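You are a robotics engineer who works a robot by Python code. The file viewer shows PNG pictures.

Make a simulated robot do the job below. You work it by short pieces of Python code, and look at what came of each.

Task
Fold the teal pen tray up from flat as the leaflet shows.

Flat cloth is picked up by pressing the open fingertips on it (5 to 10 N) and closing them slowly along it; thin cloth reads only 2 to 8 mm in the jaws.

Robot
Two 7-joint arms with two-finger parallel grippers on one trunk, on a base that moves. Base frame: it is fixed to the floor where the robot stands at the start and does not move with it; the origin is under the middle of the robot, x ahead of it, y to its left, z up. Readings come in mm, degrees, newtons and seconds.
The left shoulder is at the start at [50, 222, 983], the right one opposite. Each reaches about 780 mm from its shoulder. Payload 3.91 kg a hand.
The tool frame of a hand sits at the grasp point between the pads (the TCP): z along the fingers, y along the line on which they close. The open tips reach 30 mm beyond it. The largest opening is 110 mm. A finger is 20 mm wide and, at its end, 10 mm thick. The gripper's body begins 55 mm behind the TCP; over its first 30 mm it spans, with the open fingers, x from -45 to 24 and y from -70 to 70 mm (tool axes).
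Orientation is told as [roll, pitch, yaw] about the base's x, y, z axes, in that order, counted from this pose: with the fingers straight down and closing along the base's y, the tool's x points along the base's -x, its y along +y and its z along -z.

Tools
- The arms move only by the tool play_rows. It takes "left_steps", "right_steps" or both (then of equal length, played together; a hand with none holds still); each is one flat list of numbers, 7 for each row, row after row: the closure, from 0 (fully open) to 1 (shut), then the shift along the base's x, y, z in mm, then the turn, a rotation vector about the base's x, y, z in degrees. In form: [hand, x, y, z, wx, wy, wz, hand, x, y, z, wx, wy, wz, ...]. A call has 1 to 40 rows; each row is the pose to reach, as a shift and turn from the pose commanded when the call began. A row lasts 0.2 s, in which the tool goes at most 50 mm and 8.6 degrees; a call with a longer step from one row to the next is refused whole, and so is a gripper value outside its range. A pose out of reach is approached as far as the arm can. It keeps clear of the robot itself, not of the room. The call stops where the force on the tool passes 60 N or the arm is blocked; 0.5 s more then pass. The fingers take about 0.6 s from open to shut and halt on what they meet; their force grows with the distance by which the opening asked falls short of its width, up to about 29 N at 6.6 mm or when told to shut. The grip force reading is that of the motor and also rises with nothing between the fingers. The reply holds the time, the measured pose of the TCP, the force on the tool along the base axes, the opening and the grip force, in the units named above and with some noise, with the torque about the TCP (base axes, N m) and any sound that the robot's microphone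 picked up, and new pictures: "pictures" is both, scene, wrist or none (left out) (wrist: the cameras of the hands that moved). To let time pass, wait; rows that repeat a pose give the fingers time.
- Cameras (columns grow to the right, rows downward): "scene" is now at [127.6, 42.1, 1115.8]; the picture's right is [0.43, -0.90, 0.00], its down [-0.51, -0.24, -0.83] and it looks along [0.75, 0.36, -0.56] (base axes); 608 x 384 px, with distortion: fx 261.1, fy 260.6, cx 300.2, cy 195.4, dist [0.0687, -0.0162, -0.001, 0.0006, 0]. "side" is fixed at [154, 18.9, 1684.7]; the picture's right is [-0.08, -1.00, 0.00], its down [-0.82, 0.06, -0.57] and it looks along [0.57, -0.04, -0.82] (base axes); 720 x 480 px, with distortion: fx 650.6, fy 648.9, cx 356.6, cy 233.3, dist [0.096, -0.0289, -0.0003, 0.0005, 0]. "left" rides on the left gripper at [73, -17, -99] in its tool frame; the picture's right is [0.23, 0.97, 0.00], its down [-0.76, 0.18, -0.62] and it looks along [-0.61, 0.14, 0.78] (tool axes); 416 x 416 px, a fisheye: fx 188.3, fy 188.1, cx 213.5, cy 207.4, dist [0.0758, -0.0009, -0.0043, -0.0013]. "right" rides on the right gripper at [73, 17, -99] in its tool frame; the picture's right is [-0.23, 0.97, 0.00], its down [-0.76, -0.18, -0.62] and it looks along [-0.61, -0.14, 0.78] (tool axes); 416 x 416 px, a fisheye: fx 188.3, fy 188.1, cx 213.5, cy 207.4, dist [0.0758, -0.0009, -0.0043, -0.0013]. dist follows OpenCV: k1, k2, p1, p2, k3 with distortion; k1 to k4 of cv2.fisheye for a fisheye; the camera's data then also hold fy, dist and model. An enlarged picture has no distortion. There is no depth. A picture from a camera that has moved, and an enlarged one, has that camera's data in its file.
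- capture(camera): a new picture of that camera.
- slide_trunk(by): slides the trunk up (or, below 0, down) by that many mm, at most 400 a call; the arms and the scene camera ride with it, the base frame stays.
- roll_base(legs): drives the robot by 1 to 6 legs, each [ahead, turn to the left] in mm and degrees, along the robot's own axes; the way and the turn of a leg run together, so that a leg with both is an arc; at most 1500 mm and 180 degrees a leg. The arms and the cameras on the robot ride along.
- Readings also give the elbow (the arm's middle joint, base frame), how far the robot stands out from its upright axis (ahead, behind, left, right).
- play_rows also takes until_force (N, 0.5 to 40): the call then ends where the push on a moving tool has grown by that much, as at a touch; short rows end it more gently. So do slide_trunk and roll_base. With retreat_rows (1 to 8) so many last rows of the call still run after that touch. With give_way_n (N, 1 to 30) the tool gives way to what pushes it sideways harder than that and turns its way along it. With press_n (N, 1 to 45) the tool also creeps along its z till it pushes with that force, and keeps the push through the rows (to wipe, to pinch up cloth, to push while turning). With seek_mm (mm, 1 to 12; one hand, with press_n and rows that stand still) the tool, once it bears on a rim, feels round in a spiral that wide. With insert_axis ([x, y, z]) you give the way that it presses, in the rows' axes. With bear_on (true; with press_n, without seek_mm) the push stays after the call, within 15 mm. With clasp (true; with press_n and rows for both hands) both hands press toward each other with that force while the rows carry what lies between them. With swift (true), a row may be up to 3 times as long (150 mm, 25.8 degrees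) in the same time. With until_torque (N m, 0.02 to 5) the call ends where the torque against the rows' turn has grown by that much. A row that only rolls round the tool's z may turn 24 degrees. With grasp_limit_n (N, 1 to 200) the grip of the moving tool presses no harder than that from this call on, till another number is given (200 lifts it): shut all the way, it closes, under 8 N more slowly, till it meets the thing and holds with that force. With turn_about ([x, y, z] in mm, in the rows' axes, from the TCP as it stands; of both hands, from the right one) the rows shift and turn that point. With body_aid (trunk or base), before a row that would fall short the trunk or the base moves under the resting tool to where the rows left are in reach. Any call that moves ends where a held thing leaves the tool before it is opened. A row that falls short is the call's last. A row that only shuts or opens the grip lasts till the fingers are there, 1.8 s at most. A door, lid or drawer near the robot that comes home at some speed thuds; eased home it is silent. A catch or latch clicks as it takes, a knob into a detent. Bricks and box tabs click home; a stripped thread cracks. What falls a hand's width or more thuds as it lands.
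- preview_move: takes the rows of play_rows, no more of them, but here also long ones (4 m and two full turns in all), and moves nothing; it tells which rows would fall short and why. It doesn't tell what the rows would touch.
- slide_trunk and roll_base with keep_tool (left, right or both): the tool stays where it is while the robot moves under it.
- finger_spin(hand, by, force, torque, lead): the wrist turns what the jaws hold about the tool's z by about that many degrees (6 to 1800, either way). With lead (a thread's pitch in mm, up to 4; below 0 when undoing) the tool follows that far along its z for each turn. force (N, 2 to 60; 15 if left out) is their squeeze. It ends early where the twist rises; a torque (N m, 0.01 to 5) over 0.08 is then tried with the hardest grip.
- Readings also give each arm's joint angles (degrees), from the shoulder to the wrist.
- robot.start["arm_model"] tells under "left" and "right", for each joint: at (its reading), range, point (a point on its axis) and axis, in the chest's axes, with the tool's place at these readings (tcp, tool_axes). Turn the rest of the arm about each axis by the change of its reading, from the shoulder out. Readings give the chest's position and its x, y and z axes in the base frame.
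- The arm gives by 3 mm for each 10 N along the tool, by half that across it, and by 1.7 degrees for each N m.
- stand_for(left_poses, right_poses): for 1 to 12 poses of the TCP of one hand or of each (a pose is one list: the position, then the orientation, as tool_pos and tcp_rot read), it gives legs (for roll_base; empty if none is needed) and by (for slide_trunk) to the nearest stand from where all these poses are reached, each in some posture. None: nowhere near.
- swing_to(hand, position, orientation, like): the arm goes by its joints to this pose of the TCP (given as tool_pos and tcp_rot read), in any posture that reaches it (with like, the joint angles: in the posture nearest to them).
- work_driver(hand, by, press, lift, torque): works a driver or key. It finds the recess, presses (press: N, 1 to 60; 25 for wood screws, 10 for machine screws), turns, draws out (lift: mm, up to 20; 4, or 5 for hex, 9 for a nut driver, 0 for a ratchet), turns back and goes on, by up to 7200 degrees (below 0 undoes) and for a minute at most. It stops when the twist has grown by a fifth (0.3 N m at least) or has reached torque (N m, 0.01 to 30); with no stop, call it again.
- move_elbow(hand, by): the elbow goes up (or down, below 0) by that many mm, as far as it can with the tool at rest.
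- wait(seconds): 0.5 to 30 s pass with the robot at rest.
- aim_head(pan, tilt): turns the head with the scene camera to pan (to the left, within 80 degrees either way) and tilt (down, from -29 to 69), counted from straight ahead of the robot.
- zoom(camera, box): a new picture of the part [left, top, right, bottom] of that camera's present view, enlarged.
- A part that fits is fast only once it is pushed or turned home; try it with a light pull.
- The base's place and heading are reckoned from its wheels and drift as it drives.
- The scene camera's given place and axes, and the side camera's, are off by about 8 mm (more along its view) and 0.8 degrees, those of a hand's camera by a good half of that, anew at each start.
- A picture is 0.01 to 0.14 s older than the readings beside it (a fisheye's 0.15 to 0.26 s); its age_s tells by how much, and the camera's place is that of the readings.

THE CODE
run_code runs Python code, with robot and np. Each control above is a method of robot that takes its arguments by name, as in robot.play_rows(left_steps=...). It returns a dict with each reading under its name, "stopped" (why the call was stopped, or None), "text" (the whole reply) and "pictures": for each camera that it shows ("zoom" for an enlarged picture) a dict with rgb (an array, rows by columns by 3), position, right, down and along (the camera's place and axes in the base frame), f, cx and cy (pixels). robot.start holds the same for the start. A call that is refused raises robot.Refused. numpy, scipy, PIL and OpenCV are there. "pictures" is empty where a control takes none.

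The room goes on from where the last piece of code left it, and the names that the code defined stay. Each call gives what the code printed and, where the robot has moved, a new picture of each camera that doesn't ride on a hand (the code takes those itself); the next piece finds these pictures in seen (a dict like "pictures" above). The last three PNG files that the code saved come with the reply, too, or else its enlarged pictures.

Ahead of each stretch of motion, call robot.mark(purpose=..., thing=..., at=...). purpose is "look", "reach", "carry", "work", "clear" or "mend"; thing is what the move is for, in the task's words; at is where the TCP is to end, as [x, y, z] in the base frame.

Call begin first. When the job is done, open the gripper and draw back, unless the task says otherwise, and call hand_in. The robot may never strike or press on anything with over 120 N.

Request:
begin()

```text
The code runs in /workdir/runs/start0.
time: 0.0
left_tool_pos: [333.2, 228.1, 1074.8]
left_tcp_rot: [0.0, 0.0, 0.1]
left_wrist_force: [-0.1, -0.1, 0.3]
left_wrist_torque: [-0.03, -0.02, -0.03]
left_opening: 109.9
left_gripper_force: 0.1
left_joint angles: [-12.1, 139.5, 44.4, 102.0, 142.7, -97.7, 41.5]
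left_elbow: [111.4, 404.4, 1208.4]
right_tool_pos: [397.7, -73.3, 1113.2]
right_tcp_rot: [0.0, 0.0, -0.1]
right_wrist_force: [-0.4, 0.7, -0.3]
right_wrist_torque: [0.01, -0.01, -0.02]
right_opening: 109.9
right_gripper_force: 0.1
right_joint angles: [130.2, 18.2, -85.9, 72.8, -55.6, 115.2, -116.0]
right_elbow: [271.7, -294.7, 1171.7]
trunk travel left (down, up): [-225.0, 257.0]
robot x, y, heading: [2.2, 0.9, -0.0]
stands out: [442.0, 293.0, 480.0, 360.0]
chest position: [0.6, -0.4, 982.9]
chest axes: [[1.0, 0.0, 0.0], [0.0, 1.0, 0.0], [0.0, 0.0, 1.0]]
head pan, tilt: [25.7, 34.1]
at 0 s; pictures: scene, side
```

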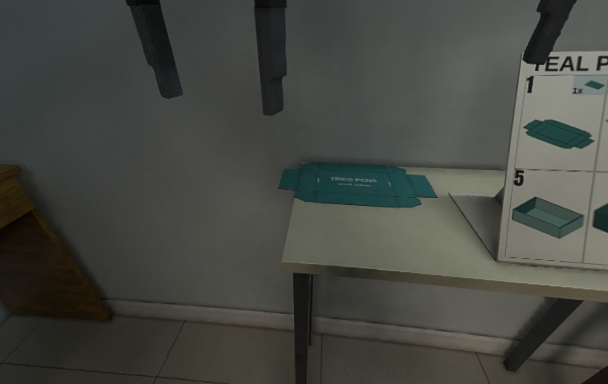

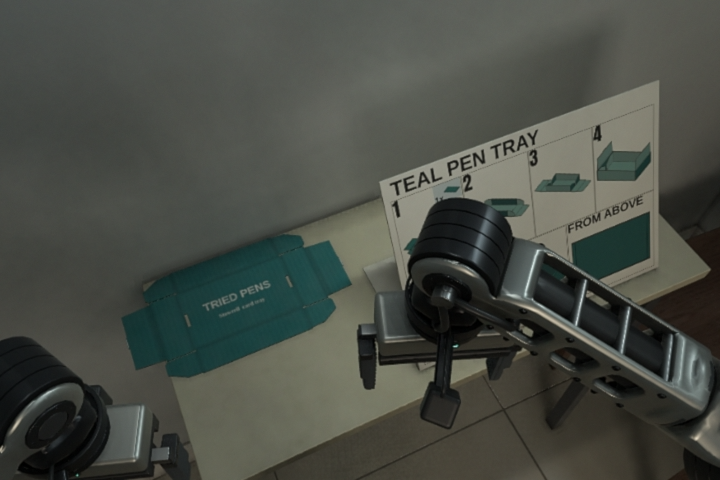

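```python
from PIL import Image
import cv2
print(robot.start.keys())
print(robot.start["arm_model"])
def sv(p,name,s=1):
    im=Image.fromarray(p['rgb'])
    if s!=1: im=im.resize((int(im.width*s),int(im.height*s)),Image.LANCZOS)
    im.save(name)
z=robot.zoom(camera='side',box=[110,200,370,400]); print({k:v for k,v in z['pictures']['zoom'].items() if k!='rgb'}, z['pictures']['zoom']['rgb'].shape); sv(z['pictures']['zoom'],'a.png')
z=robot.zoom(camera='side',box=[370,70,680,330]); sv(z['pictures']['zoom'],'b.png')
z=robot.zoom(camera='scene',box=[270,130,450,240]); sv(z['pictures']['zoom'],'c.png')
```

```text
dict_keys(['stopped', 'text', 'time', 'left_tool_pos', 'left_tcp_rot', 'left_wrist_force', 'left_wrist_torque', 'left_opening', 'left_gripper_force', 'left_joint angles', 'left_elbow', 'right_tool_pos', 'right_tcp_rot', 'right_wrist_force', 'right_wrist_torque', 'right_opening', 'right_gripper_force', 'right_joint angles', 'right_elbow', 'trunk travel left (down, up)', 'robot x, y, heading', 'stands out', 'chest position', 'chest axes', 'head pan, tilt', 'pictures', 'arm_model'])
{'left': {'at': [-12.12, 139.49, 44.4, 101.98, 142.66, -97.65, 41.46], 'range': [[-66.0, 170.0], [-23.0, 147.0], [-147.0, 147.0], [2.0, 144.0], [-164.0, 164.0], [-115.0, 115.0], [-172.0, 172.0]], 'point': [[50.0, 157.8, 0.0], [50.0, 222.2, 0.0], [64.2, 280.2, 66.4], [113.4, 404.9, 227.1], [188.3, 355.1, 255.2], [333.9, 226.8, 281.4], [334.0, 226.8, 226.4]], 'axis': [[0.0, -1.0, 0.0], [0.9777, 0.0, -0.2099], [-0.1596, -0.6496, -0.7433], [0.5866, 0.5432, -0.6007], [-0.7436, 0.6551, -0.1337], [-0.661, -0.7504, -0.0005], [-0.0008, 0.0, 1.0]], 'slides': [False, False, False, False, False, False, False], 'tcp': [334.1, 226.8, 91.4], 'tool_axes': [[-1.0, -0.0014, -0.0008], [-0.0014, 1.0, 0.0], [0.0008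, 0.0, -1.0]]}, 'right': {'at': [130.24, 18.19, -85.94, 72.84, -55.58, 115.16, -115.96], 'range': [[-66.0, 170.0], [-23.0, 147.0], [-147.0, 147.0], [2.0, 144.0], [-164.0, 164.0], [-115.0, 115.0], [-172.0, 172.0]], 'point': [[50.0, -157.8, 0.0], [50.0, -222.2, 0.0], [114.7, -250.1, 54.8], [269.7, -296.2, 187.7], [319.0, -232.8, 237.1], [396.8, -73.5, 320.3], [396.8, -73.5, 265.3]], 'axis': [[0.0, -1.0, 0.0], [0.646, 0.0, -0.7633], [0.7252, -0.3122, 0.6137], [-0.6612, -0.0673, 0.7471], [0.3973, 0.8134, 0.4249], [-0.8987, 0.4387, 0.0007], [-0.0007, 0.0, -1.0]], 'slides': [False, False, False, False, False, False, False], 'tcp': [396.7, -73.5, 130.3], 'tool_axes': [[-1.0, 0.0011, 0.0007], [0.0011, 1.0, 0.0], [-0.0007, 0.0, -1.0]]}}
{'position': array([ 154. ,   18.9, 1684.7]), 'right': array([-0.0775, -0.997 ,  0.    ]), 'down': array([-0.8194,  0.0637, -0.5697]), 'along': array([ 0.568 , -0.0442, -0.8219]), 'f': 1571.9, 'cx': 637.9, 'cy': 80.7, 'age_s': 0.053} (482, 720, 3)
at 0 s; pictures: a.png, b.png, c.png
```

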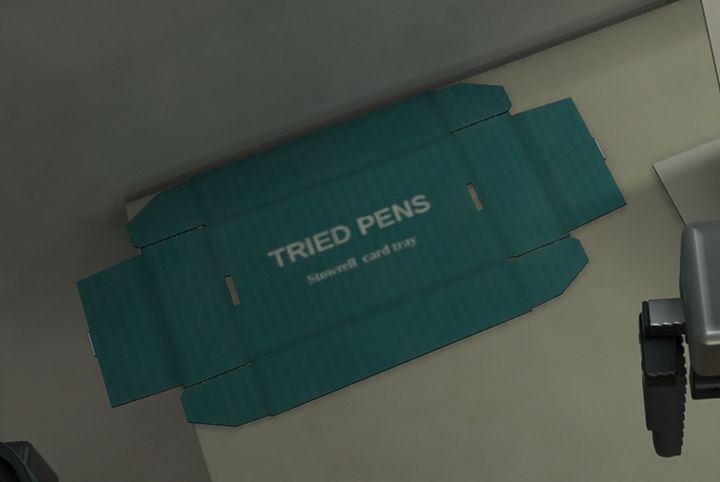

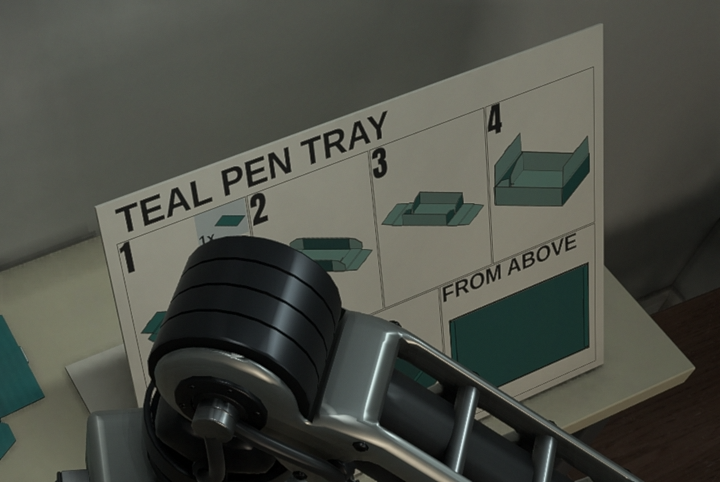

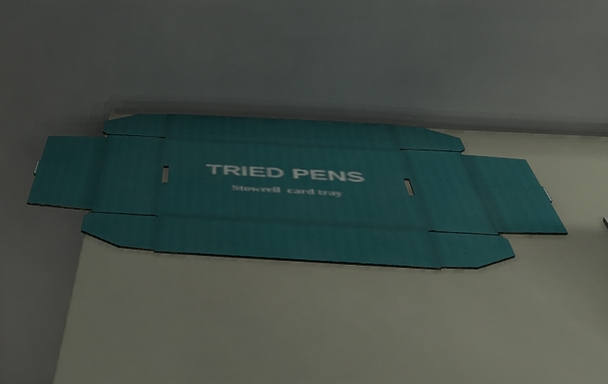

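```python
S0={}
S0['side']=robot.capture(camera='side')['pictures']['side']
S0['scene']=robot.capture(camera='scene')['pictures']['scene']
S0['zside']=robot.zoom(camera='side',box=[110,200,370,400])['pictures']['zoom']
S0['zscene']=robot.zoom(camera='scene',box=[270,130,450,240])['pictures']['zoom']
robot.mark(purpose='look',thing='leaflet',at=[397.7,-73.3,1113.2])
r=robot.aim_head(pan=-8,tilt=30)
print(r['text'])
```

```text
time: 1.4
left_tool_pos: [333.2, 228.1, 1074.8]
left_tcp_rot: [0.0, 0.0, 0.1]
left_wrist_force: [0.3, 0.1, 0.4]
left_wrist_torque: [0.0, -0.02, 0.02]
left_opening: 109.9
left_gripper_force: 0.0
left_joint angles: [-12.1, 139.5, 44.4, 102.0, 142.7, -97.7, 41.5]
left_elbow: [111.4, 404.4, 1208.4]
right_tool_pos: [397.7, -73.3, 1113.2]
right_tcp_rot: [0.0, 0.0, -0.1]
right_wrist_force: [0.1, -0.2, 0.4]
right_wrist_torque: [0.0, 0.02, -0.01]
right_opening: 109.9
right_gripper_force: 0.0
right_joint angles: [130.2, 18.2, -85.9, 72.8, -55.6, 115.2, -116.0]
right_elbow: [271.7, -294.7, 1171.7]
trunk travel left (down, up): [-225.0, 257.0]
robot x, y, heading: [2.2, 0.9, -0.0]
stands out: [442.0, 293.0, 480.0, 360.0]
chest position: [0.6, -0.4, 982.9]
chest axes: [[1.0, 0.0, 0.0], [0.0, 1.0, 0.0], [0.0, 0.0, 1.0]]
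head pan, tilt: [-8.0, 30.0]
at 1 s; pictures: scene, side, 007_zoom.png, 008_zoom.png
```

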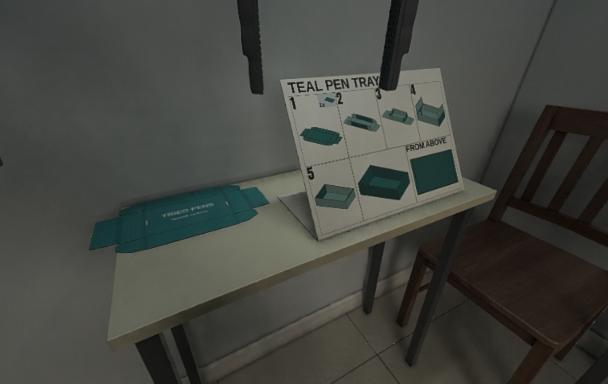

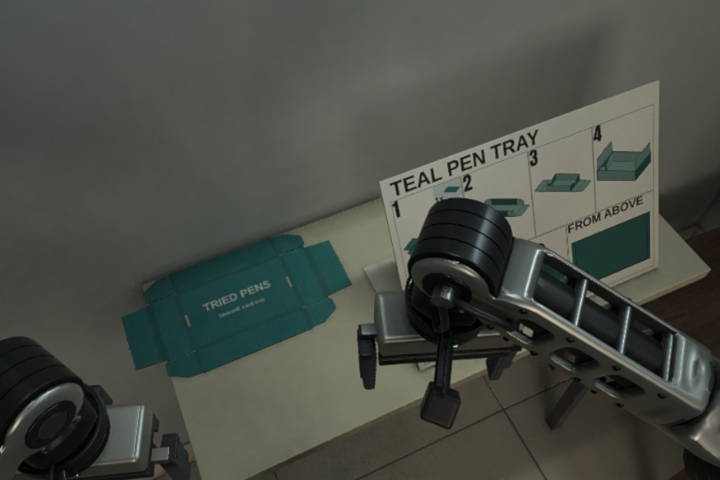

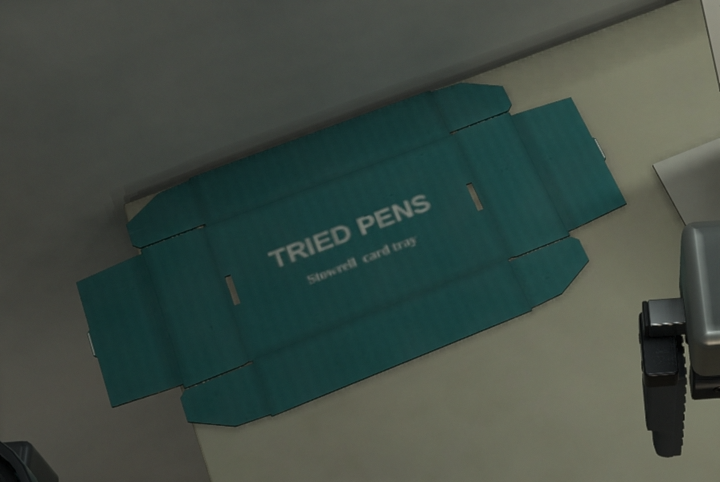

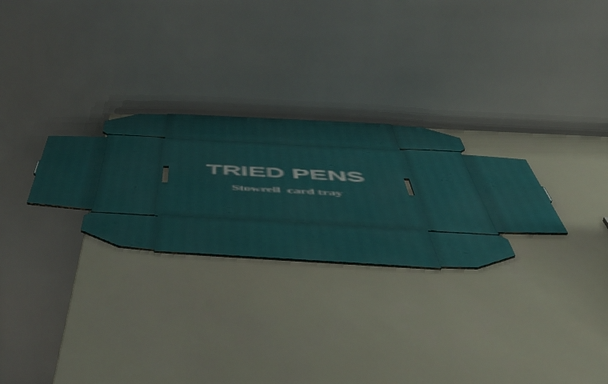

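```python
S0['scene2']=robot.capture(camera='scene')['pictures']['scene']
def zz(cam,box,name,g=1.0,s=1.5):
    p=robot.zoom(camera=cam,box=box)['pictures']['zoom']
    a=(255*np.clip(p['rgb']/255.*g,0,1)**0.8).astype(np.uint8)
    im=Image.fromarray(a); im=im.resize((int(im.width*s),int(im.height*s)),Image.LANCZOS); im.save(name)
    return p
zz('scene',[285,90,385,155],'a.png',1.5)
zz('scene',[365,85,465,150],'b.png',1.5)
zz('scene',[300,140,465,235],'c.png',1.5)
```

```text
at 1 s; pictures: a.png, b.png, c.png
```

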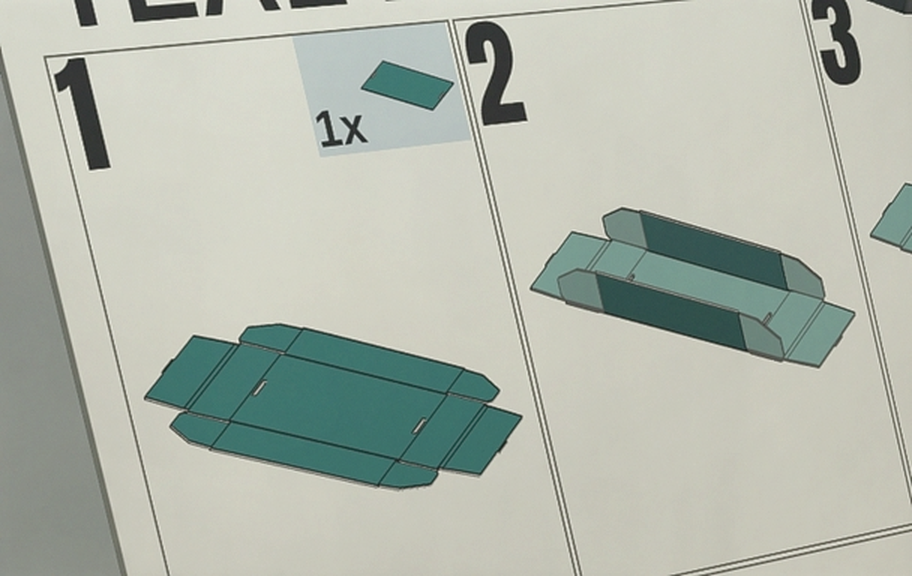

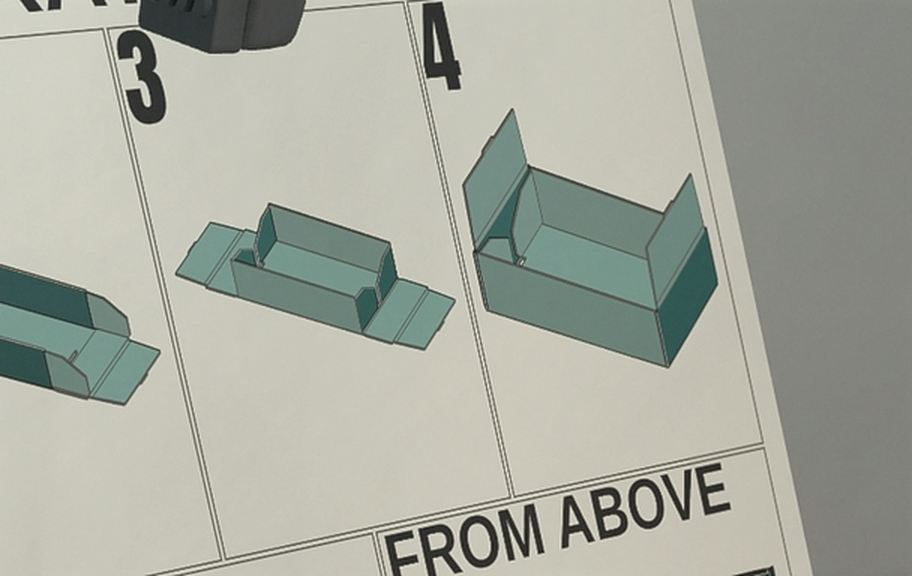

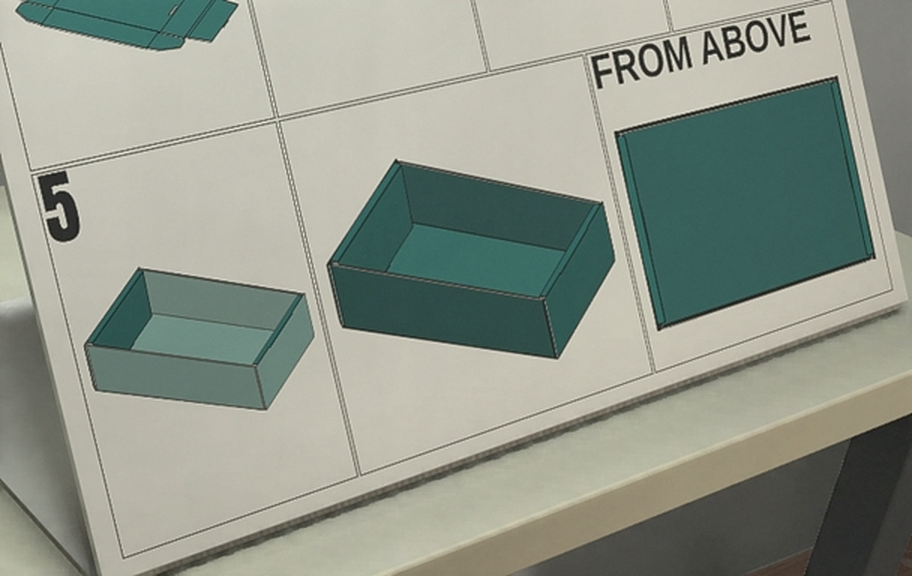

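```python
def ray(p,u,v):
    if 'dist' in p and p.get('dist') is not None:
        K=np.array([[p['f'],0,p['cx']],[0,p.get('fy',p['f']),p['cy']],[0,0,1]])
        pts=np.array([[[u,v]]],float)
        if 'fish' in str(p.get('model','')):
            x,y=cv2.fisheye.undistortPoints(pts,K,np.array(p['dist'],float))[0,0]
        else:
            x,y=cv2.undistortPoints(pts,K,np.array(p['dist'],float))[0,0]
    else:
        x=(u-p['cx'])/p['f']; y=(v-p['cy'])/p['f']
    d=x*np.array(p['right'])+y*np.array(p['down'])+np.array(p['along'])
    return np.array(p['position'],float),d/np.linalg.norm(d)
def proj(p,P):
    P=np.atleast_2d(np.array(P,float))-np.array(p['position'])
    c=np.stack([P@np.array(p['right']),P@np.array(p['down']),P@np.array(p['along'])],1)
    if 'dist' in p and p.get('dist') is not None:
        d=p['dist']; fy=p.get('fy',p['f'])
        if 'fish' in str(p.get('model','')):
            rr=np.hypot(c[:,0],c[:,1])+1e-9; th=np.arctan2(rr,c[:,2])
            td=th*(1+d[0]*th**2+d[1]*th**4+d[2]*th**6+d[3]*th**8)
            return np.stack([p['f']*td*c[:,0]/rr+p['cx'],fy*td*c[:,1]/rr+p['cy']],1)
        x=c[:,0]/c[:,2];y=c[:,1]/c[:,2];r2=x*x+y*y
        k=1+d[0]*r2+d[1]*r2**2+d[4]*r2**3
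        xd=x*k+2*d[2]*x*y+d[3]*(r2+2*x*x); yd=y*k+d[2]*(r2+2*y*y)+2*d[3]*x*y
        return np.stack([p['f']*xd+p['cx'],fy*yd+p['cy']],1)
    return np.stack([p['f']*c[:,0]/c[:,2]+p['cx'],p['f']*c[:,1]/c[:,2]+p['cy']],1)
def onz(p,u,v,z):
    o,d=ray(p,u,v); return o+d*(z-o[2])/d[2]
def tri(obs):
    A=np.zeros((3,3));b=np.zeros(3);rs=[]
    for p,u,v in obs:
        o,d=ray(p,u,v);M=np.eye(3)-np.outer(d,d);A+=M;b+=M@o;rs.append((o,M))
    X=np.linalg.solve(A,b)
    return X,[round(float(np.linalg.norm(M@(X-o))),1) for o,M in rs]
np.set_printoptions(precision=1,suppress=True)
print({k:v for k,v in S0['side'].items() if k!='rgb'})
zs,zc=S0['zside'],S0['zscene']
pairs={'Lfar':((77,282),(49,136)),'Lnear':((112,407),(27,204)),'Rfar':((571,97),(526,159)),'Rnear':((626,204),(567,233)),'slotL':((233,290),(165,174)),'slotR':((475,197),(408,187)),'tablefarL':((126,203),(113,114))}
for k,(a,b) in pairs.items(): print(k,tri([(zs,*a),(zc,*b)]))
for c in ['left','right']:
    p=robot.capture(camera=c)['pictures'][c]; S0[c]=p; print({k:v for k,v in p.items() if k!='rgb'}); sv(p,c+'.png',2)
```

```text
{'position': array([ 154. ,   18.9, 1684.7]), 'right': array([-0.1, -1. ,  0. ]), 'down': array([-0.8,  0.1, -0.6]), 'along': array([ 0.6, -0. , -0.8]), 'f': 650.6, 'cx': 356.6, 'cy': 233.3, 'fy': 648.9, 'dist': array([ 0.1, -0. , -0. ,  0. ,  0. ]), 'model': 'radial', 'age_s': 0.053}
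Lfar (array([640.2, 334.6, 798.8]), [0.9, 0.9])
Lnear (array([554.5, 304.1, 796.8]), [0.6, 0.6])
Rfar (array([755.3,  15.1, 799.9]), [2.6, 2.6])
Rnear (array([669. , -15.8, 799. ]), [2.4, 2.4])
slotL (array([626.9, 236.2, 798.6]), [0.9, 0.9])
slotR (array([682.7,  82.7, 798.4]), [1.7, 1.7])
tablefarL (array([697.8, 310.1, 796. ]), [1.7, 1.7])
{'position': array([ 260. ,  209.9, 1173.9]), 'right': array([-0.2,  1. , -0. ]), 'down': array([0.8, 0.2, 0.6]), 'along': array([ 0.6,  0.1, -0.8]), 'f': 188.3, 'cx': 213.5, 'cy': 207.4, 'fy': 188.1, 'dist': array([ 0.1, -0. , -0. , -0. ]), 'model': 'fisheye', 'age_s': 0.203}
{'position': array([ 324.2,  -56.6, 1212.9]), 'right': array([0.2, 1. , 0. ]), 'down': array([ 0.8, -0.2,  0.6]), 'along': array([ 0.6, -0.1, -0.8]), 'f': 188.3, 'cx': 213.5, 'cy': 207.4, 'fy': 188.1, 'dist': array([ 0.1, -0. , -0. , -0. ]), 'model': 'fisheye', 'age_s': 0.203}
at 1 s; pictures: left.png, right.png
```

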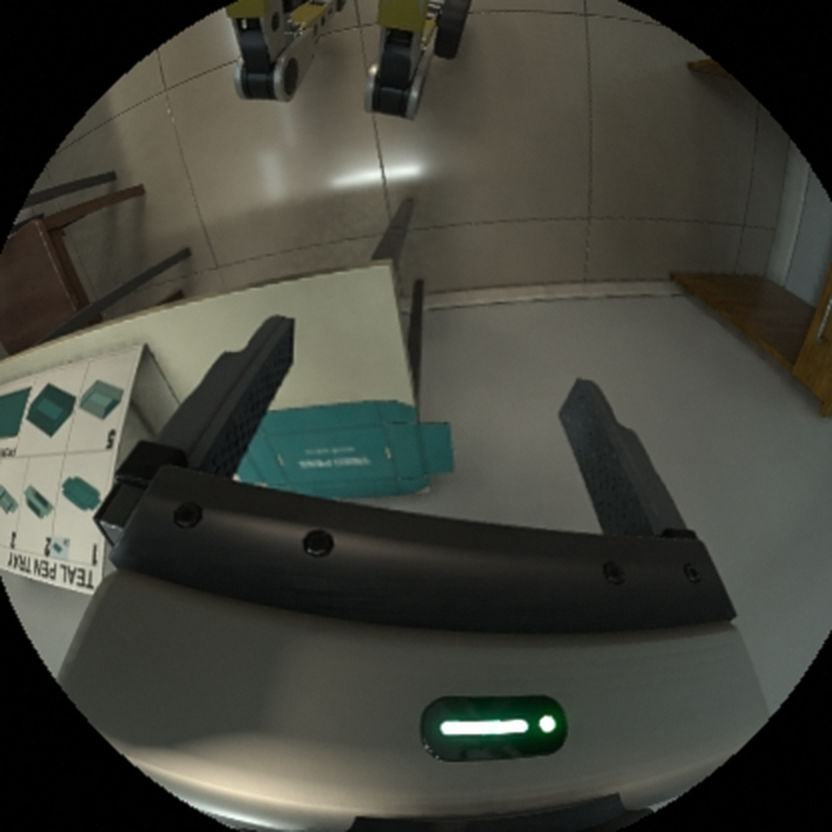

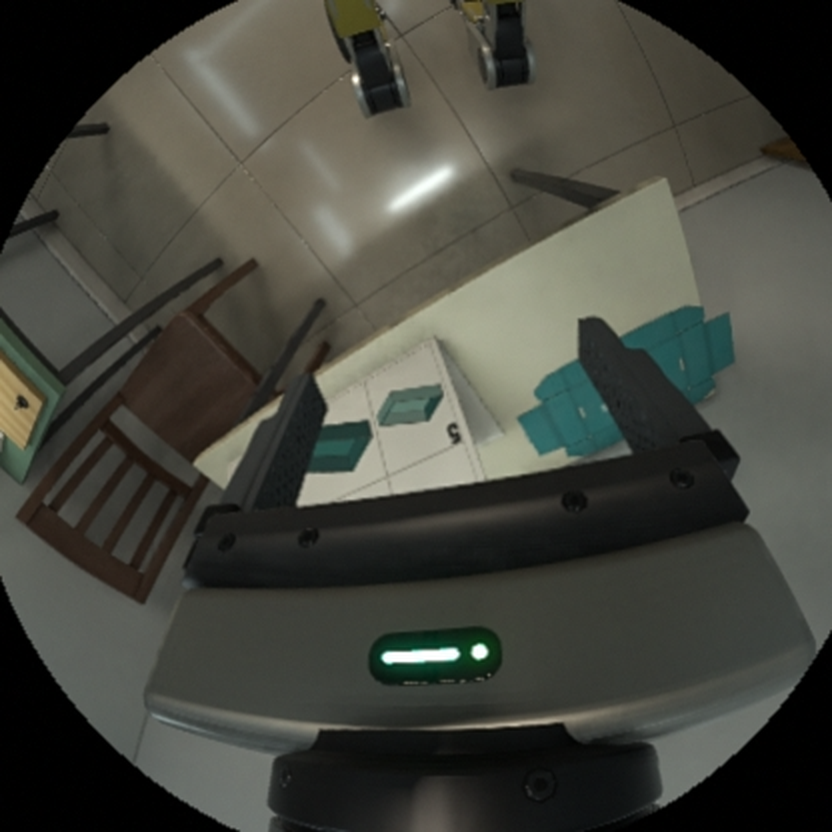

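```python
np.set_printoptions(precision=2,suppress=True)
def ortho(ps,O,ang,z,ur,vr,s=3,g=1.6):
    # u: along the blank to the right, v: away from robot
    a=np.radians(ang); V=np.array([np.cos(a),np.sin(a),0]); U=np.array([np.sin(a),-np.cos(a),0])
    us=np.arange(ur[0],ur[1],1/s); vs=np.arange(vr[1],vr[0],-1/s)
    uu,vv=np.meshgrid(us,vs)
    P=np.array([O[0],O[1],z])+uu.reshape(-1,1)*U+vv.reshape(-1,1)*V
    out=np.zeros(uu.shape+(3,),np.uint8)
    for p in ps:
        q=proj(p,P).astype(np.float32)
        mx=q[:,0].reshape(uu.shape);my=q[:,1].reshape(uu.shape)
        im=cv2.remap(p['rgb'],mx,my,cv2.INTER_CUBIC)
        h,w=p['rgb'].shape[:2]
        m=(mx>1)&(mx<w-2)&(my>1)&(my<h-2)
        out[m]=im[m]
    out=(255*np.clip(out/255.*g,0,1)**0.85).astype(np.uint8)
    return out
def grid(out,ur,vr,s,step=20):
    out=out.copy()
    for u in range(int(np.ceil(ur[0]/step))*step,int(ur[1]),step):
        x=int(round((u-ur[0])*s)); cv2.line(out,(x,0),(x,8),(255,255,0),1); cv2.putText(out,str(u),(x-10,20),0,0.35,(255,255,0),1)
        for v in range(int(np.ceil(vr[0]/step))*step,int(vr[1]),step):
            y=int(round((vr[1]-v)*s)); cv2.circle(out,(x,y),1,(255,80,80),-1)
    for v in range(int(np.ceil(vr[0]/step))*step,int(vr[1]),step):
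        y=int(round((vr[1]-v)*s)); cv2.line(out,(0,y),(8,y),(255,255,0),1); cv2.putText(out,str(v),(10,y+4),0,0.35,(255,255,0),1)
    return out
Z=[S0['side'],zs]
for b in [[110,280,230,360],[130,320,250,400],[200,220,320,300],[200,280,320,360],[250,225,370,305],[250,270,370,350],[130,255,250,335]]:
    Z.append(robot.zoom(camera='side',box=b)['pictures']['zoom'])
S0['Z']=Z
O=np.array([654.8,159.5]);ANG=19.8
ur,vr=(-190,190),(-110,110)
Image.fromarray(grid(ortho(Z,O,ANG,798.5,ur,vr,4,2.0),ur,vr,4)).save('a.png')
ur,vr=(-250,800),(-350,150)
Image.fromarray(grid(ortho([S0['side']],O,ANG,796.5,ur,vr,1.2),ur,vr,1.2,50)).save('b.png')
Image.fromarray(grid(ortho([S0['scene2']],O,ANG,796.5,ur,vr,1.2),ur,vr,1.2,50)).save('c.png')
```

```text
at 1 s; pictures: a.png, b.png, c.png
```

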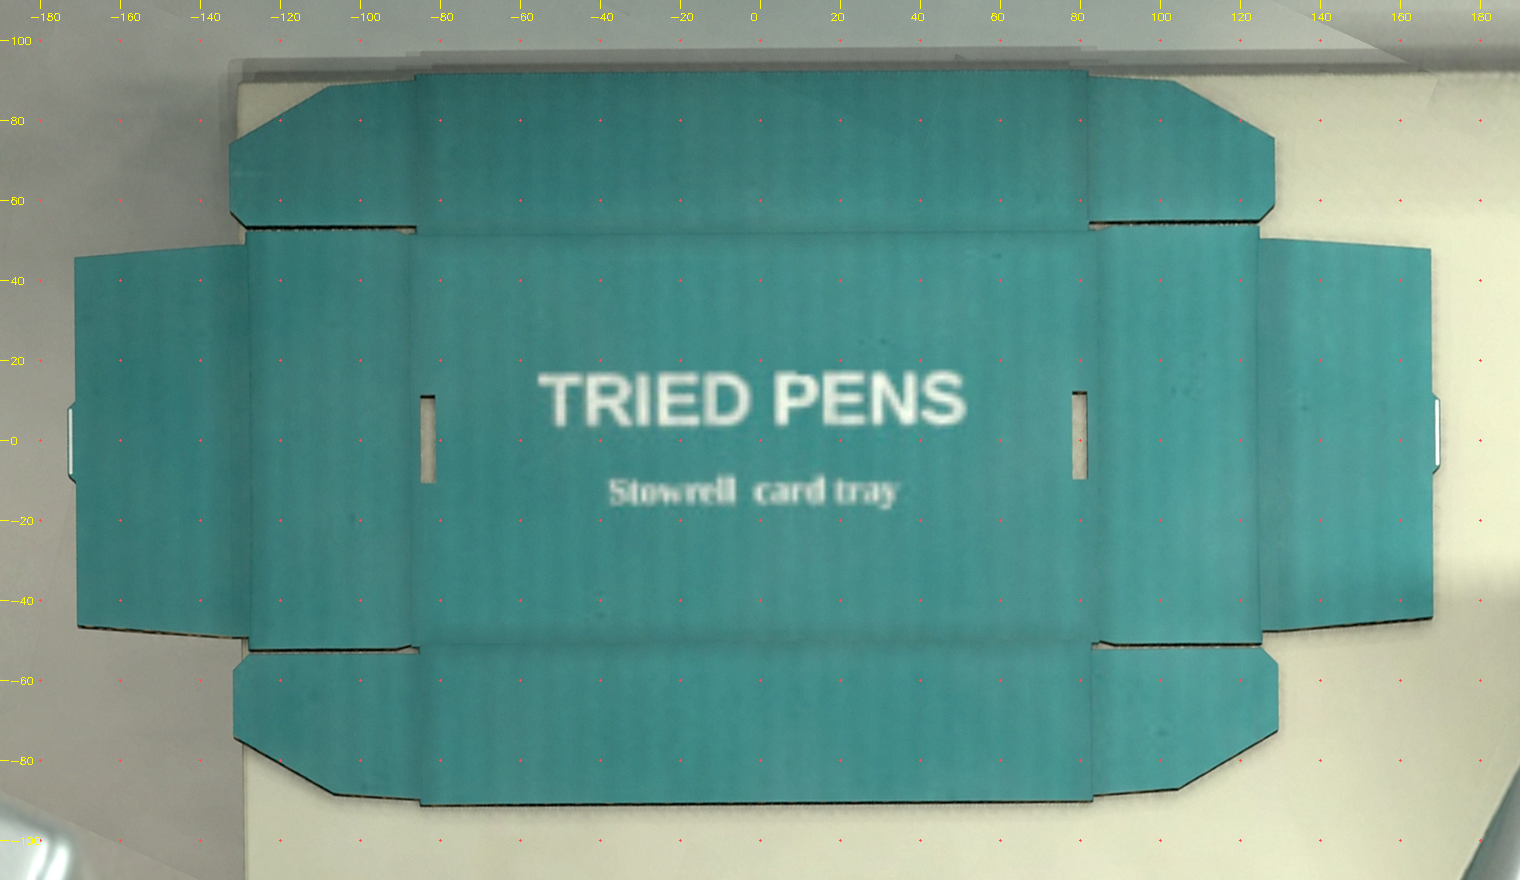

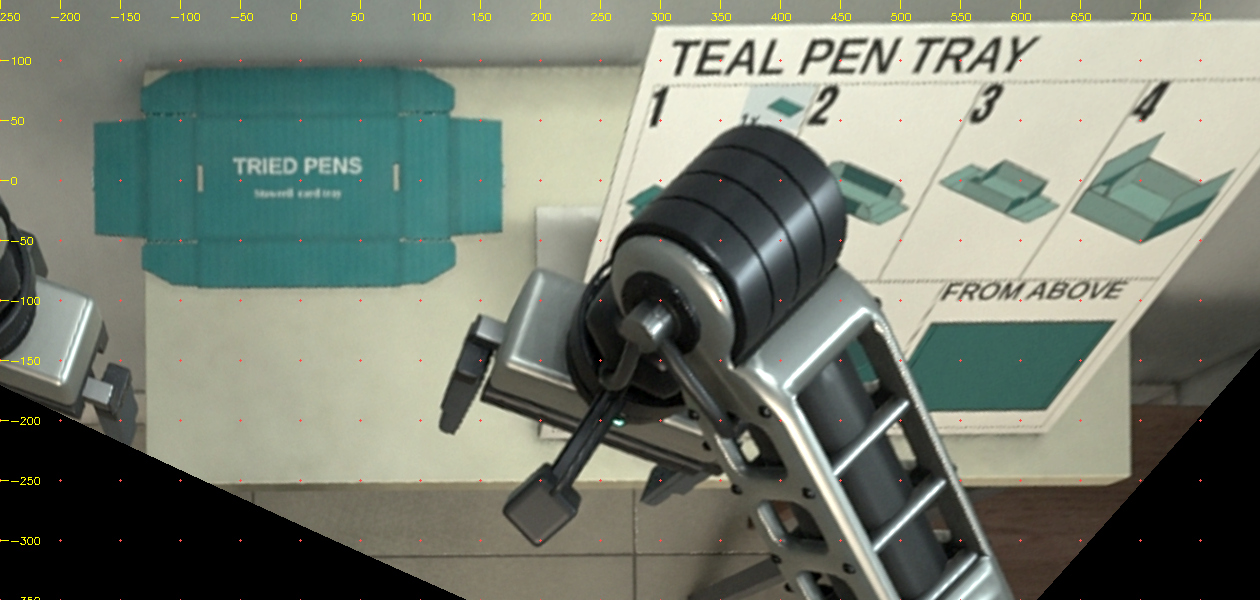

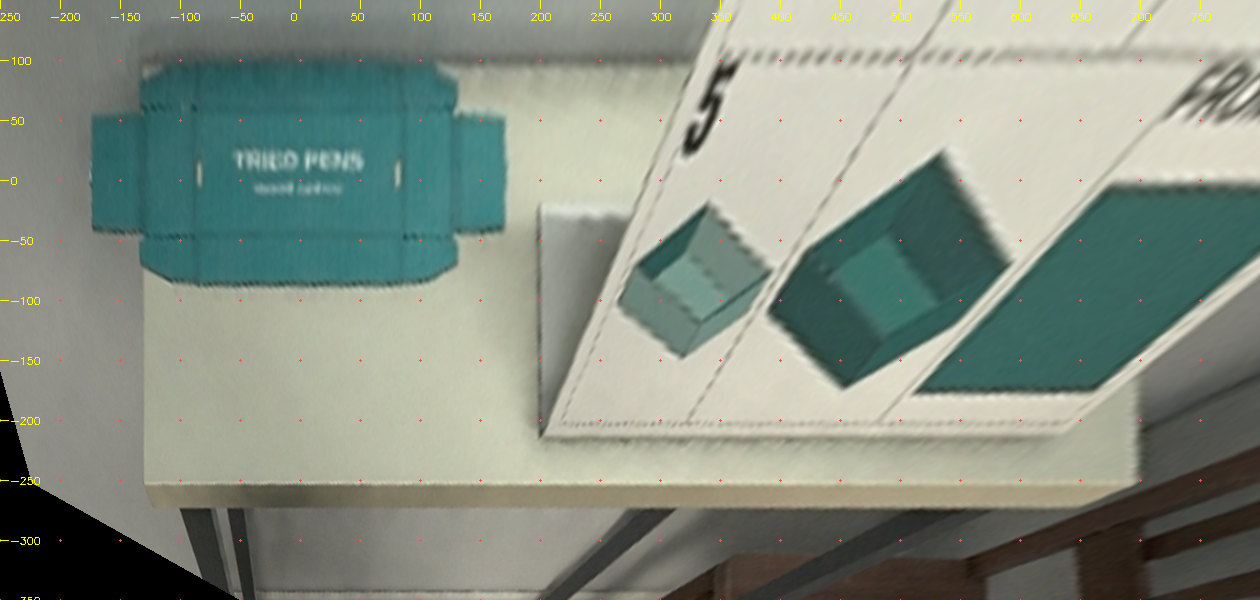

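```python
a=np.radians(ANG); V=np.array([np.cos(a),np.sin(a),0]); U=np.array([np.sin(a),-np.cos(a),0])
def uv(P): d=np.array(P)-np.array([O[0],O[1],0]); return np.array([d@U,d@V,d[2]])
L,Rr=S0['left'],S0['right']
print('kneeR',tri([(L,265/2,85/2),(Rr,382/2,100/2)]))
print('kneeL',tri([(L,392/2,103/2),(Rr,507/2,72/2)]))
print('leg foot',uv(onz(L,409/2,200/2,0)),uv(onz(Rr,513/2,176/2,0)))
print('corner',uv(tri([(L,391/2,261/2),(Rr,666/2,178/2),(S0['scene'],281,262),(S0['scene2'],107,341)])[0]))
for q in [(130,314),(280,329),(450,349)]: print('skirt',uv(onz(S0['scene'],*q,0)))
for q in [(500/2,305/2),(620/2,297/2)]: print('skirt top?',uv(onz(L,*q,0)))
print('cab',uv(onz(S0['scene'],112,320,0)),uv(onz(L,672/2,275/2,0)))
print('leaflet TL',uv(tri([(S0['side'],380,181),(S0['scene2'],280,79)])[0]),'TR',uv(tri([(S0['side'],659,80),(S0['scene2'],441,68)])[0]))
zz('side',[340,190,540,440],'a.png',1.5)
zz('scene',[230,0,430,110],'b.png',2.5)
zz('left',[90,0,260,90],'c.png',1.5)
```

```text
kneeR (array([ 188.35, -116.52,  386.1 ]), [10.8, 10.8])
kneeL (array([188.47, 127.5 , 387.95]), [6.4, 6.4])
leg foot [-113.12 -225.22    0.  ] [ -92.   -197.11    0.  ]
corner [-131.5  -247.37  788.75]
skirt [-896.47   82.17    0.  ]
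skirt [-218.37   72.91    0.  ]
skirt [470.32  72.55   0.  ]
skirt top? [-367.66  140.34    0.  ]
skirt top? [-794.64  135.45    0.  ]
cab [-955.19   50.09    0.  ] [-989.75   56.14    0.  ]
leaflet TL [ 197.66  -68.46 1065.86] TR [ 618.17  -67.42 1063.93]
at 1 s; pictures: a.png, b.png, c.png
```

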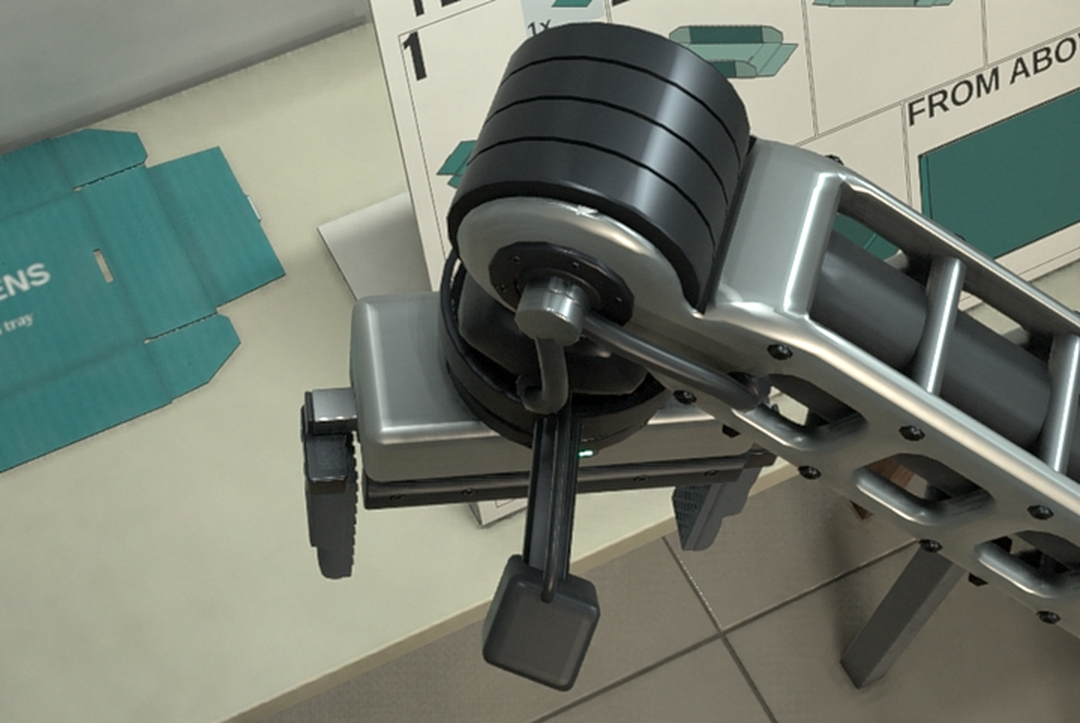

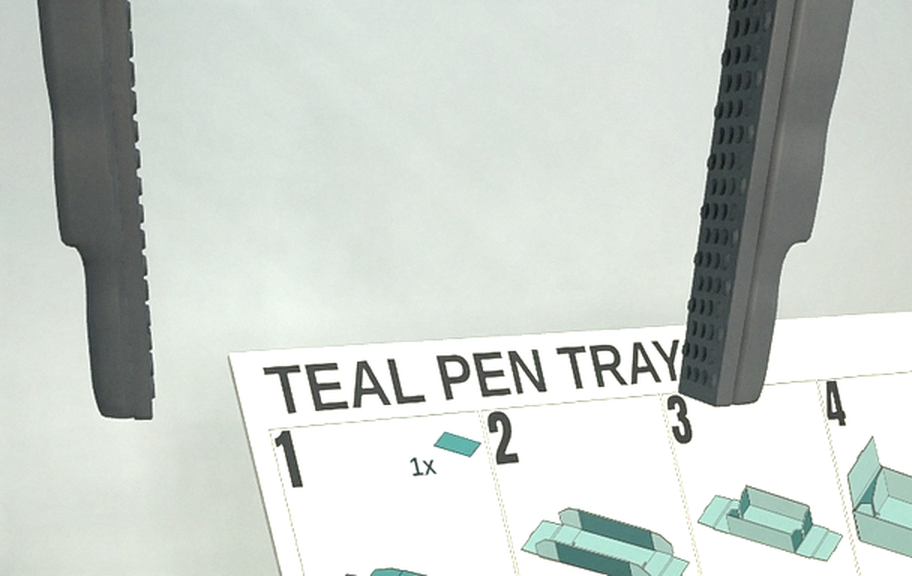

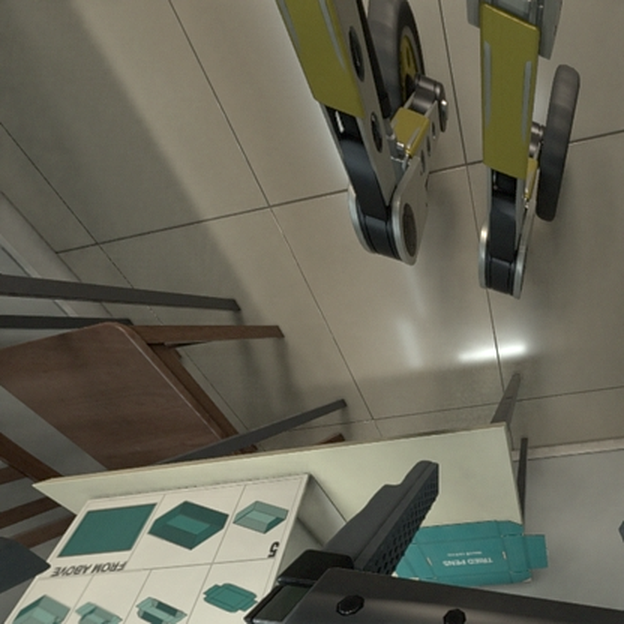

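```python
from scipy.spatial.transform import Rotation as Rot
R0=np.diag([-1.,1,-1])
def rpy2R(r): return Rot.from_euler('xyz',r,degrees=True).as_matrix()@R0
def R2rpy(R): return Rot.from_matrix(R@R0.T).as_euler('xyz',degrees=True)
def handboxes(op,side):
    h=op/2; cy=-17 if side=='left' else 17
    return [((-10,10),(h,h+10),(4,30)),((-10,10),(-h-10,-h),(4,30)),
            ((-10,10),(h,h+15),(-55,4)),((-10,10),(-h-15,-h),(-55,4)),
            ((-30,24),(-70,70),(-105,-55)),((-45,45),(-45,45),(-150,-80)),
            ((58,95),(cy-17,cy+17),(-125,-92)),((24,75),(cy*0.5-10,cy*0.5+14),(-125,-105)),((-45,45),(-45,45),(-235,-150))]
def drawbox(img,p,pos,R,b,col=(255,255,0),s=1):
    C=np.array([[x,y,z] for x in b[0] for y in b[1] for z in b[2]],float)
    q=proj(p,C@R.T+pos)*s
    for i in range(8):
        for j in range(i):
            if bin(i^j).count('1')==1: cv2.line(img,tuple(int(round(t)) for t in q[i]),tuple(int(round(t)) for t in q[j]),col,1,cv2.LINE_AA)
def bright(p,g=1.6,s=1):
    a=(255*np.clip(p['rgb']/255.*g,0,1)**0.8).astype(np.uint8)
    return cv2.resize(a,None,fx=s,fy=s,interpolation=cv2.INTER_CUBIC) if s!=1 else a
pos=np.array([397.7,-73.3,1113.2]);R=rpy2R([0,0,-0.1])
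for cam,box,n in [('side',[340,190,540,440],'a.png'),('scene',[200,0,460,110],'b.png')]:
    p=robot.zoom(camera=cam,box=box)['pictures']['zoom']; im=bright(p,1.6,2)
    for b in handboxes(110,'right'): drawbox(im,p,pos,R,b,s=2)
    Image.fromarray(im).save(n)
# finger profile
p=robot.zoom(camera='scene',box=[230,0,430,110])['pictures']['zoom']
for q in [(100,415),(152,417),(85,250),(62,243),(148,250),(45,5),(132,5)]:
    o,d=ray(p,q[0]/1.5,q[1]/1.5); P=o+d*(390-o[0])/d[0]; print(q,R.T@(P-pos))
```

```text
(100, 415) [ 7.82 67.17 29.09]
(152, 417) [ 7.8  57.25 29.68]
(85, 250) [ 7.82 67.3   0.87]
(62, 243) [ 7.82 71.28 -0.27]
(148, 250) [ 7.8  55.97  0.94]
(45, 5) [  7.82  70.37 -35.23]
(132, 5) [  7.8   56.04 -35.43]
at 1 s; pictures: a.png, b.png
```

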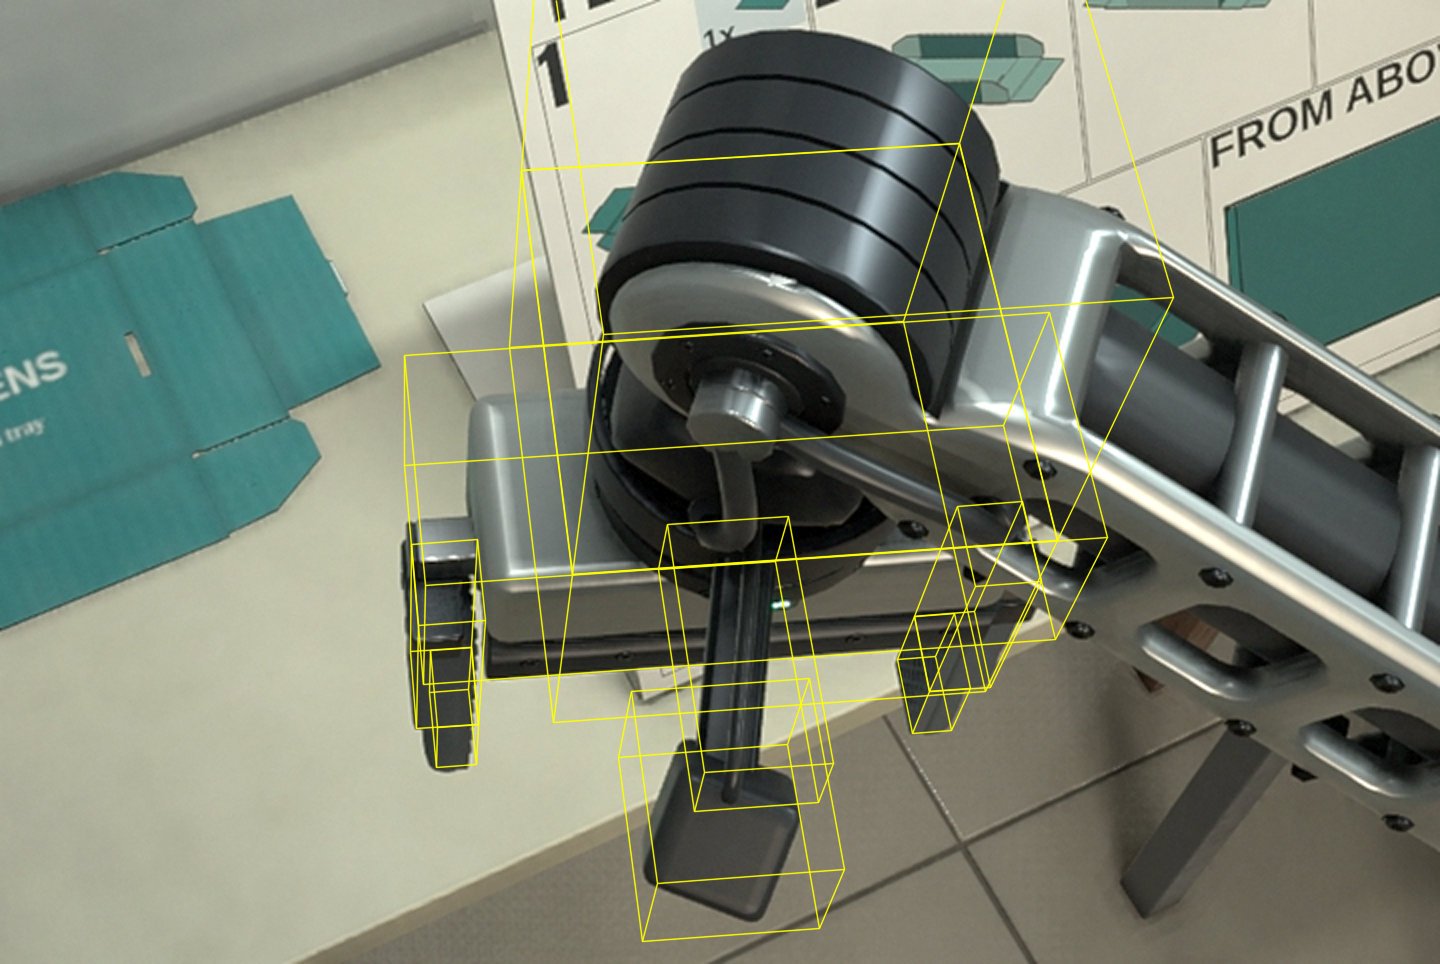

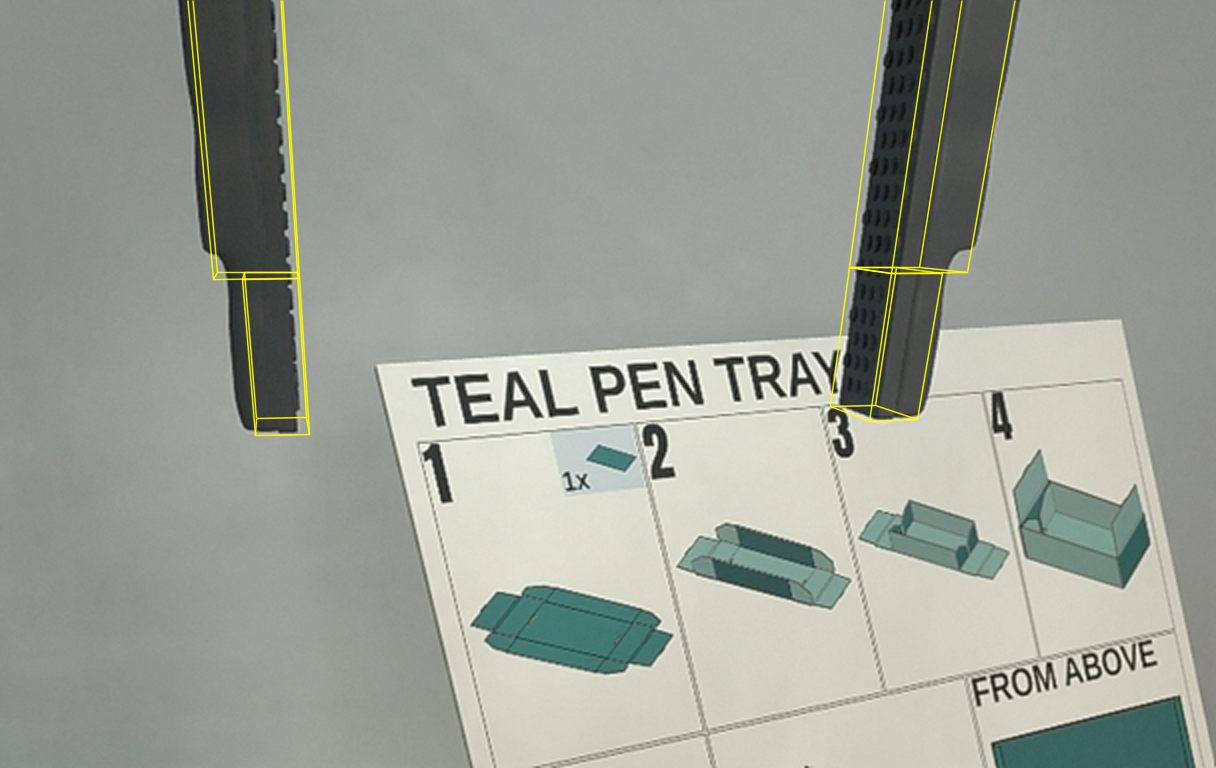

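```python
from scipy.spatial.transform import Slerp
last=robot.start
def cur(side,r=None):
    r=r or last
    return np.array(r[side+'_tool_pos'],float),rpy2R(r[side+'_tcp_rot'])
def row(p0,Ra,p,R,op):
    return [float(np.clip(1-op/110,0,1))]+[float(x) for x in (np.array(p)-p0)]+[float(x) for x in Rot.from_matrix(R@Ra.T).as_rotvec(degrees=True)]
def tip2tcp(tip,R,off=(0,0,30)): return np.array(tip,float)-R@np.array(off,float)
def prev(Ls,Rs,dz=0):
    kw={}
    for s,W in (('left',Ls),('right',Rs)):
        if W:
            p0,Ra=cur(s); kw[s+'_steps']=sum([row(p0,Ra,np.array(p)-[0,0,dz],R,op) for p,R,op in W],[])
    try: return robot.preview_move(**kw)['text']
    except robot.Refused as e: return 'REFUSED '+str(e)
D=320;zt=797;cx=D+92
def T(x,y,z,rpy,op): R=rpy2R(rpy); return (tip2tcp([x,y,zt+z],R),R,op)
Ls=[T(450,150,200,[0,0,-70],110),T(588,69,2,[0,0,-135],110),T(426,-52,2,[0,0,-135],110),T(426,-52,2,[0,0,-135],110),T(426,-52,2,[0,0,-135],110),T(430,-20,2,[0,0,-70],110),T(427,12,2,[0,0,0],110),T(427,12,2,[0,0,0],110),T(427,12,2,[0,0,0],110),T(427,12,2,[0,0,0],110),T(427,12,2,[0,0,0],110)]
Rs=[T(380,-150,200,[0,-20,20],0),T(330,-170,100,[0,-55,45],0),T(320,-150,0,[0,-55,45],0),T(368,-93,-22,[0,-55,45],0),T(395,-65,20,[0,-55,45],0),T(320,-150,70,[0,-55,45],0),T(300,-100,0,[0,-55,45],0),T(330,-66,-22,[0,-55,45],0),T(370,-66,20,[0,-55,45],0),T(340,-120,14,[48,0,0],0),T(440,-80,14,[48,0,0],0)]
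for dz in (100,160): print(dz,prev(Ls,Rs,dz))
```

```text
100 left hand would fall short: row 2, 3, 4, 5, 6, 7, 8, 9, 10, 11 (row 2: joint 1, 2 at its end (1 is at the shoulder); short by 224.0 mm and 57.0 degrees; another posture of the arm reaches the last pose; with body_aid the robot looks for a place from which the rows are in reach)
right hand would fall short: row 2, 3, 4, 5, 6, 7, 8, 9 (row 2: joint 4 at its end (1 is at the shoulder); short by 82.0 mm and 26.0 degrees; another posture of the arm reaches the last pose; with body_aid the robot looks for a place from which the rows are in reach)
160 left hand would fall short: row 2, 3, 4, 5, 6, 7, 8, 9, 10, 11 (row 2: joint 1, 2 at its end (1 is at the shoulder); short by 232.0 mm and 59.0 degrees; another posture of the arm reaches the last pose; with body_aid the robot looks for a place from which the rows are in reach)
right hand would fall short: row 2, 3, 4, 6, 7 (row 2: joint 4 at its end (1 is at the shoulder); short by 90.0 mm and 30.0 degrees; another posture of the arm reaches the last pose; with body_aid the robot looks for a place from which the rows are in reach)
at 1 s; pictures: scene, side
```

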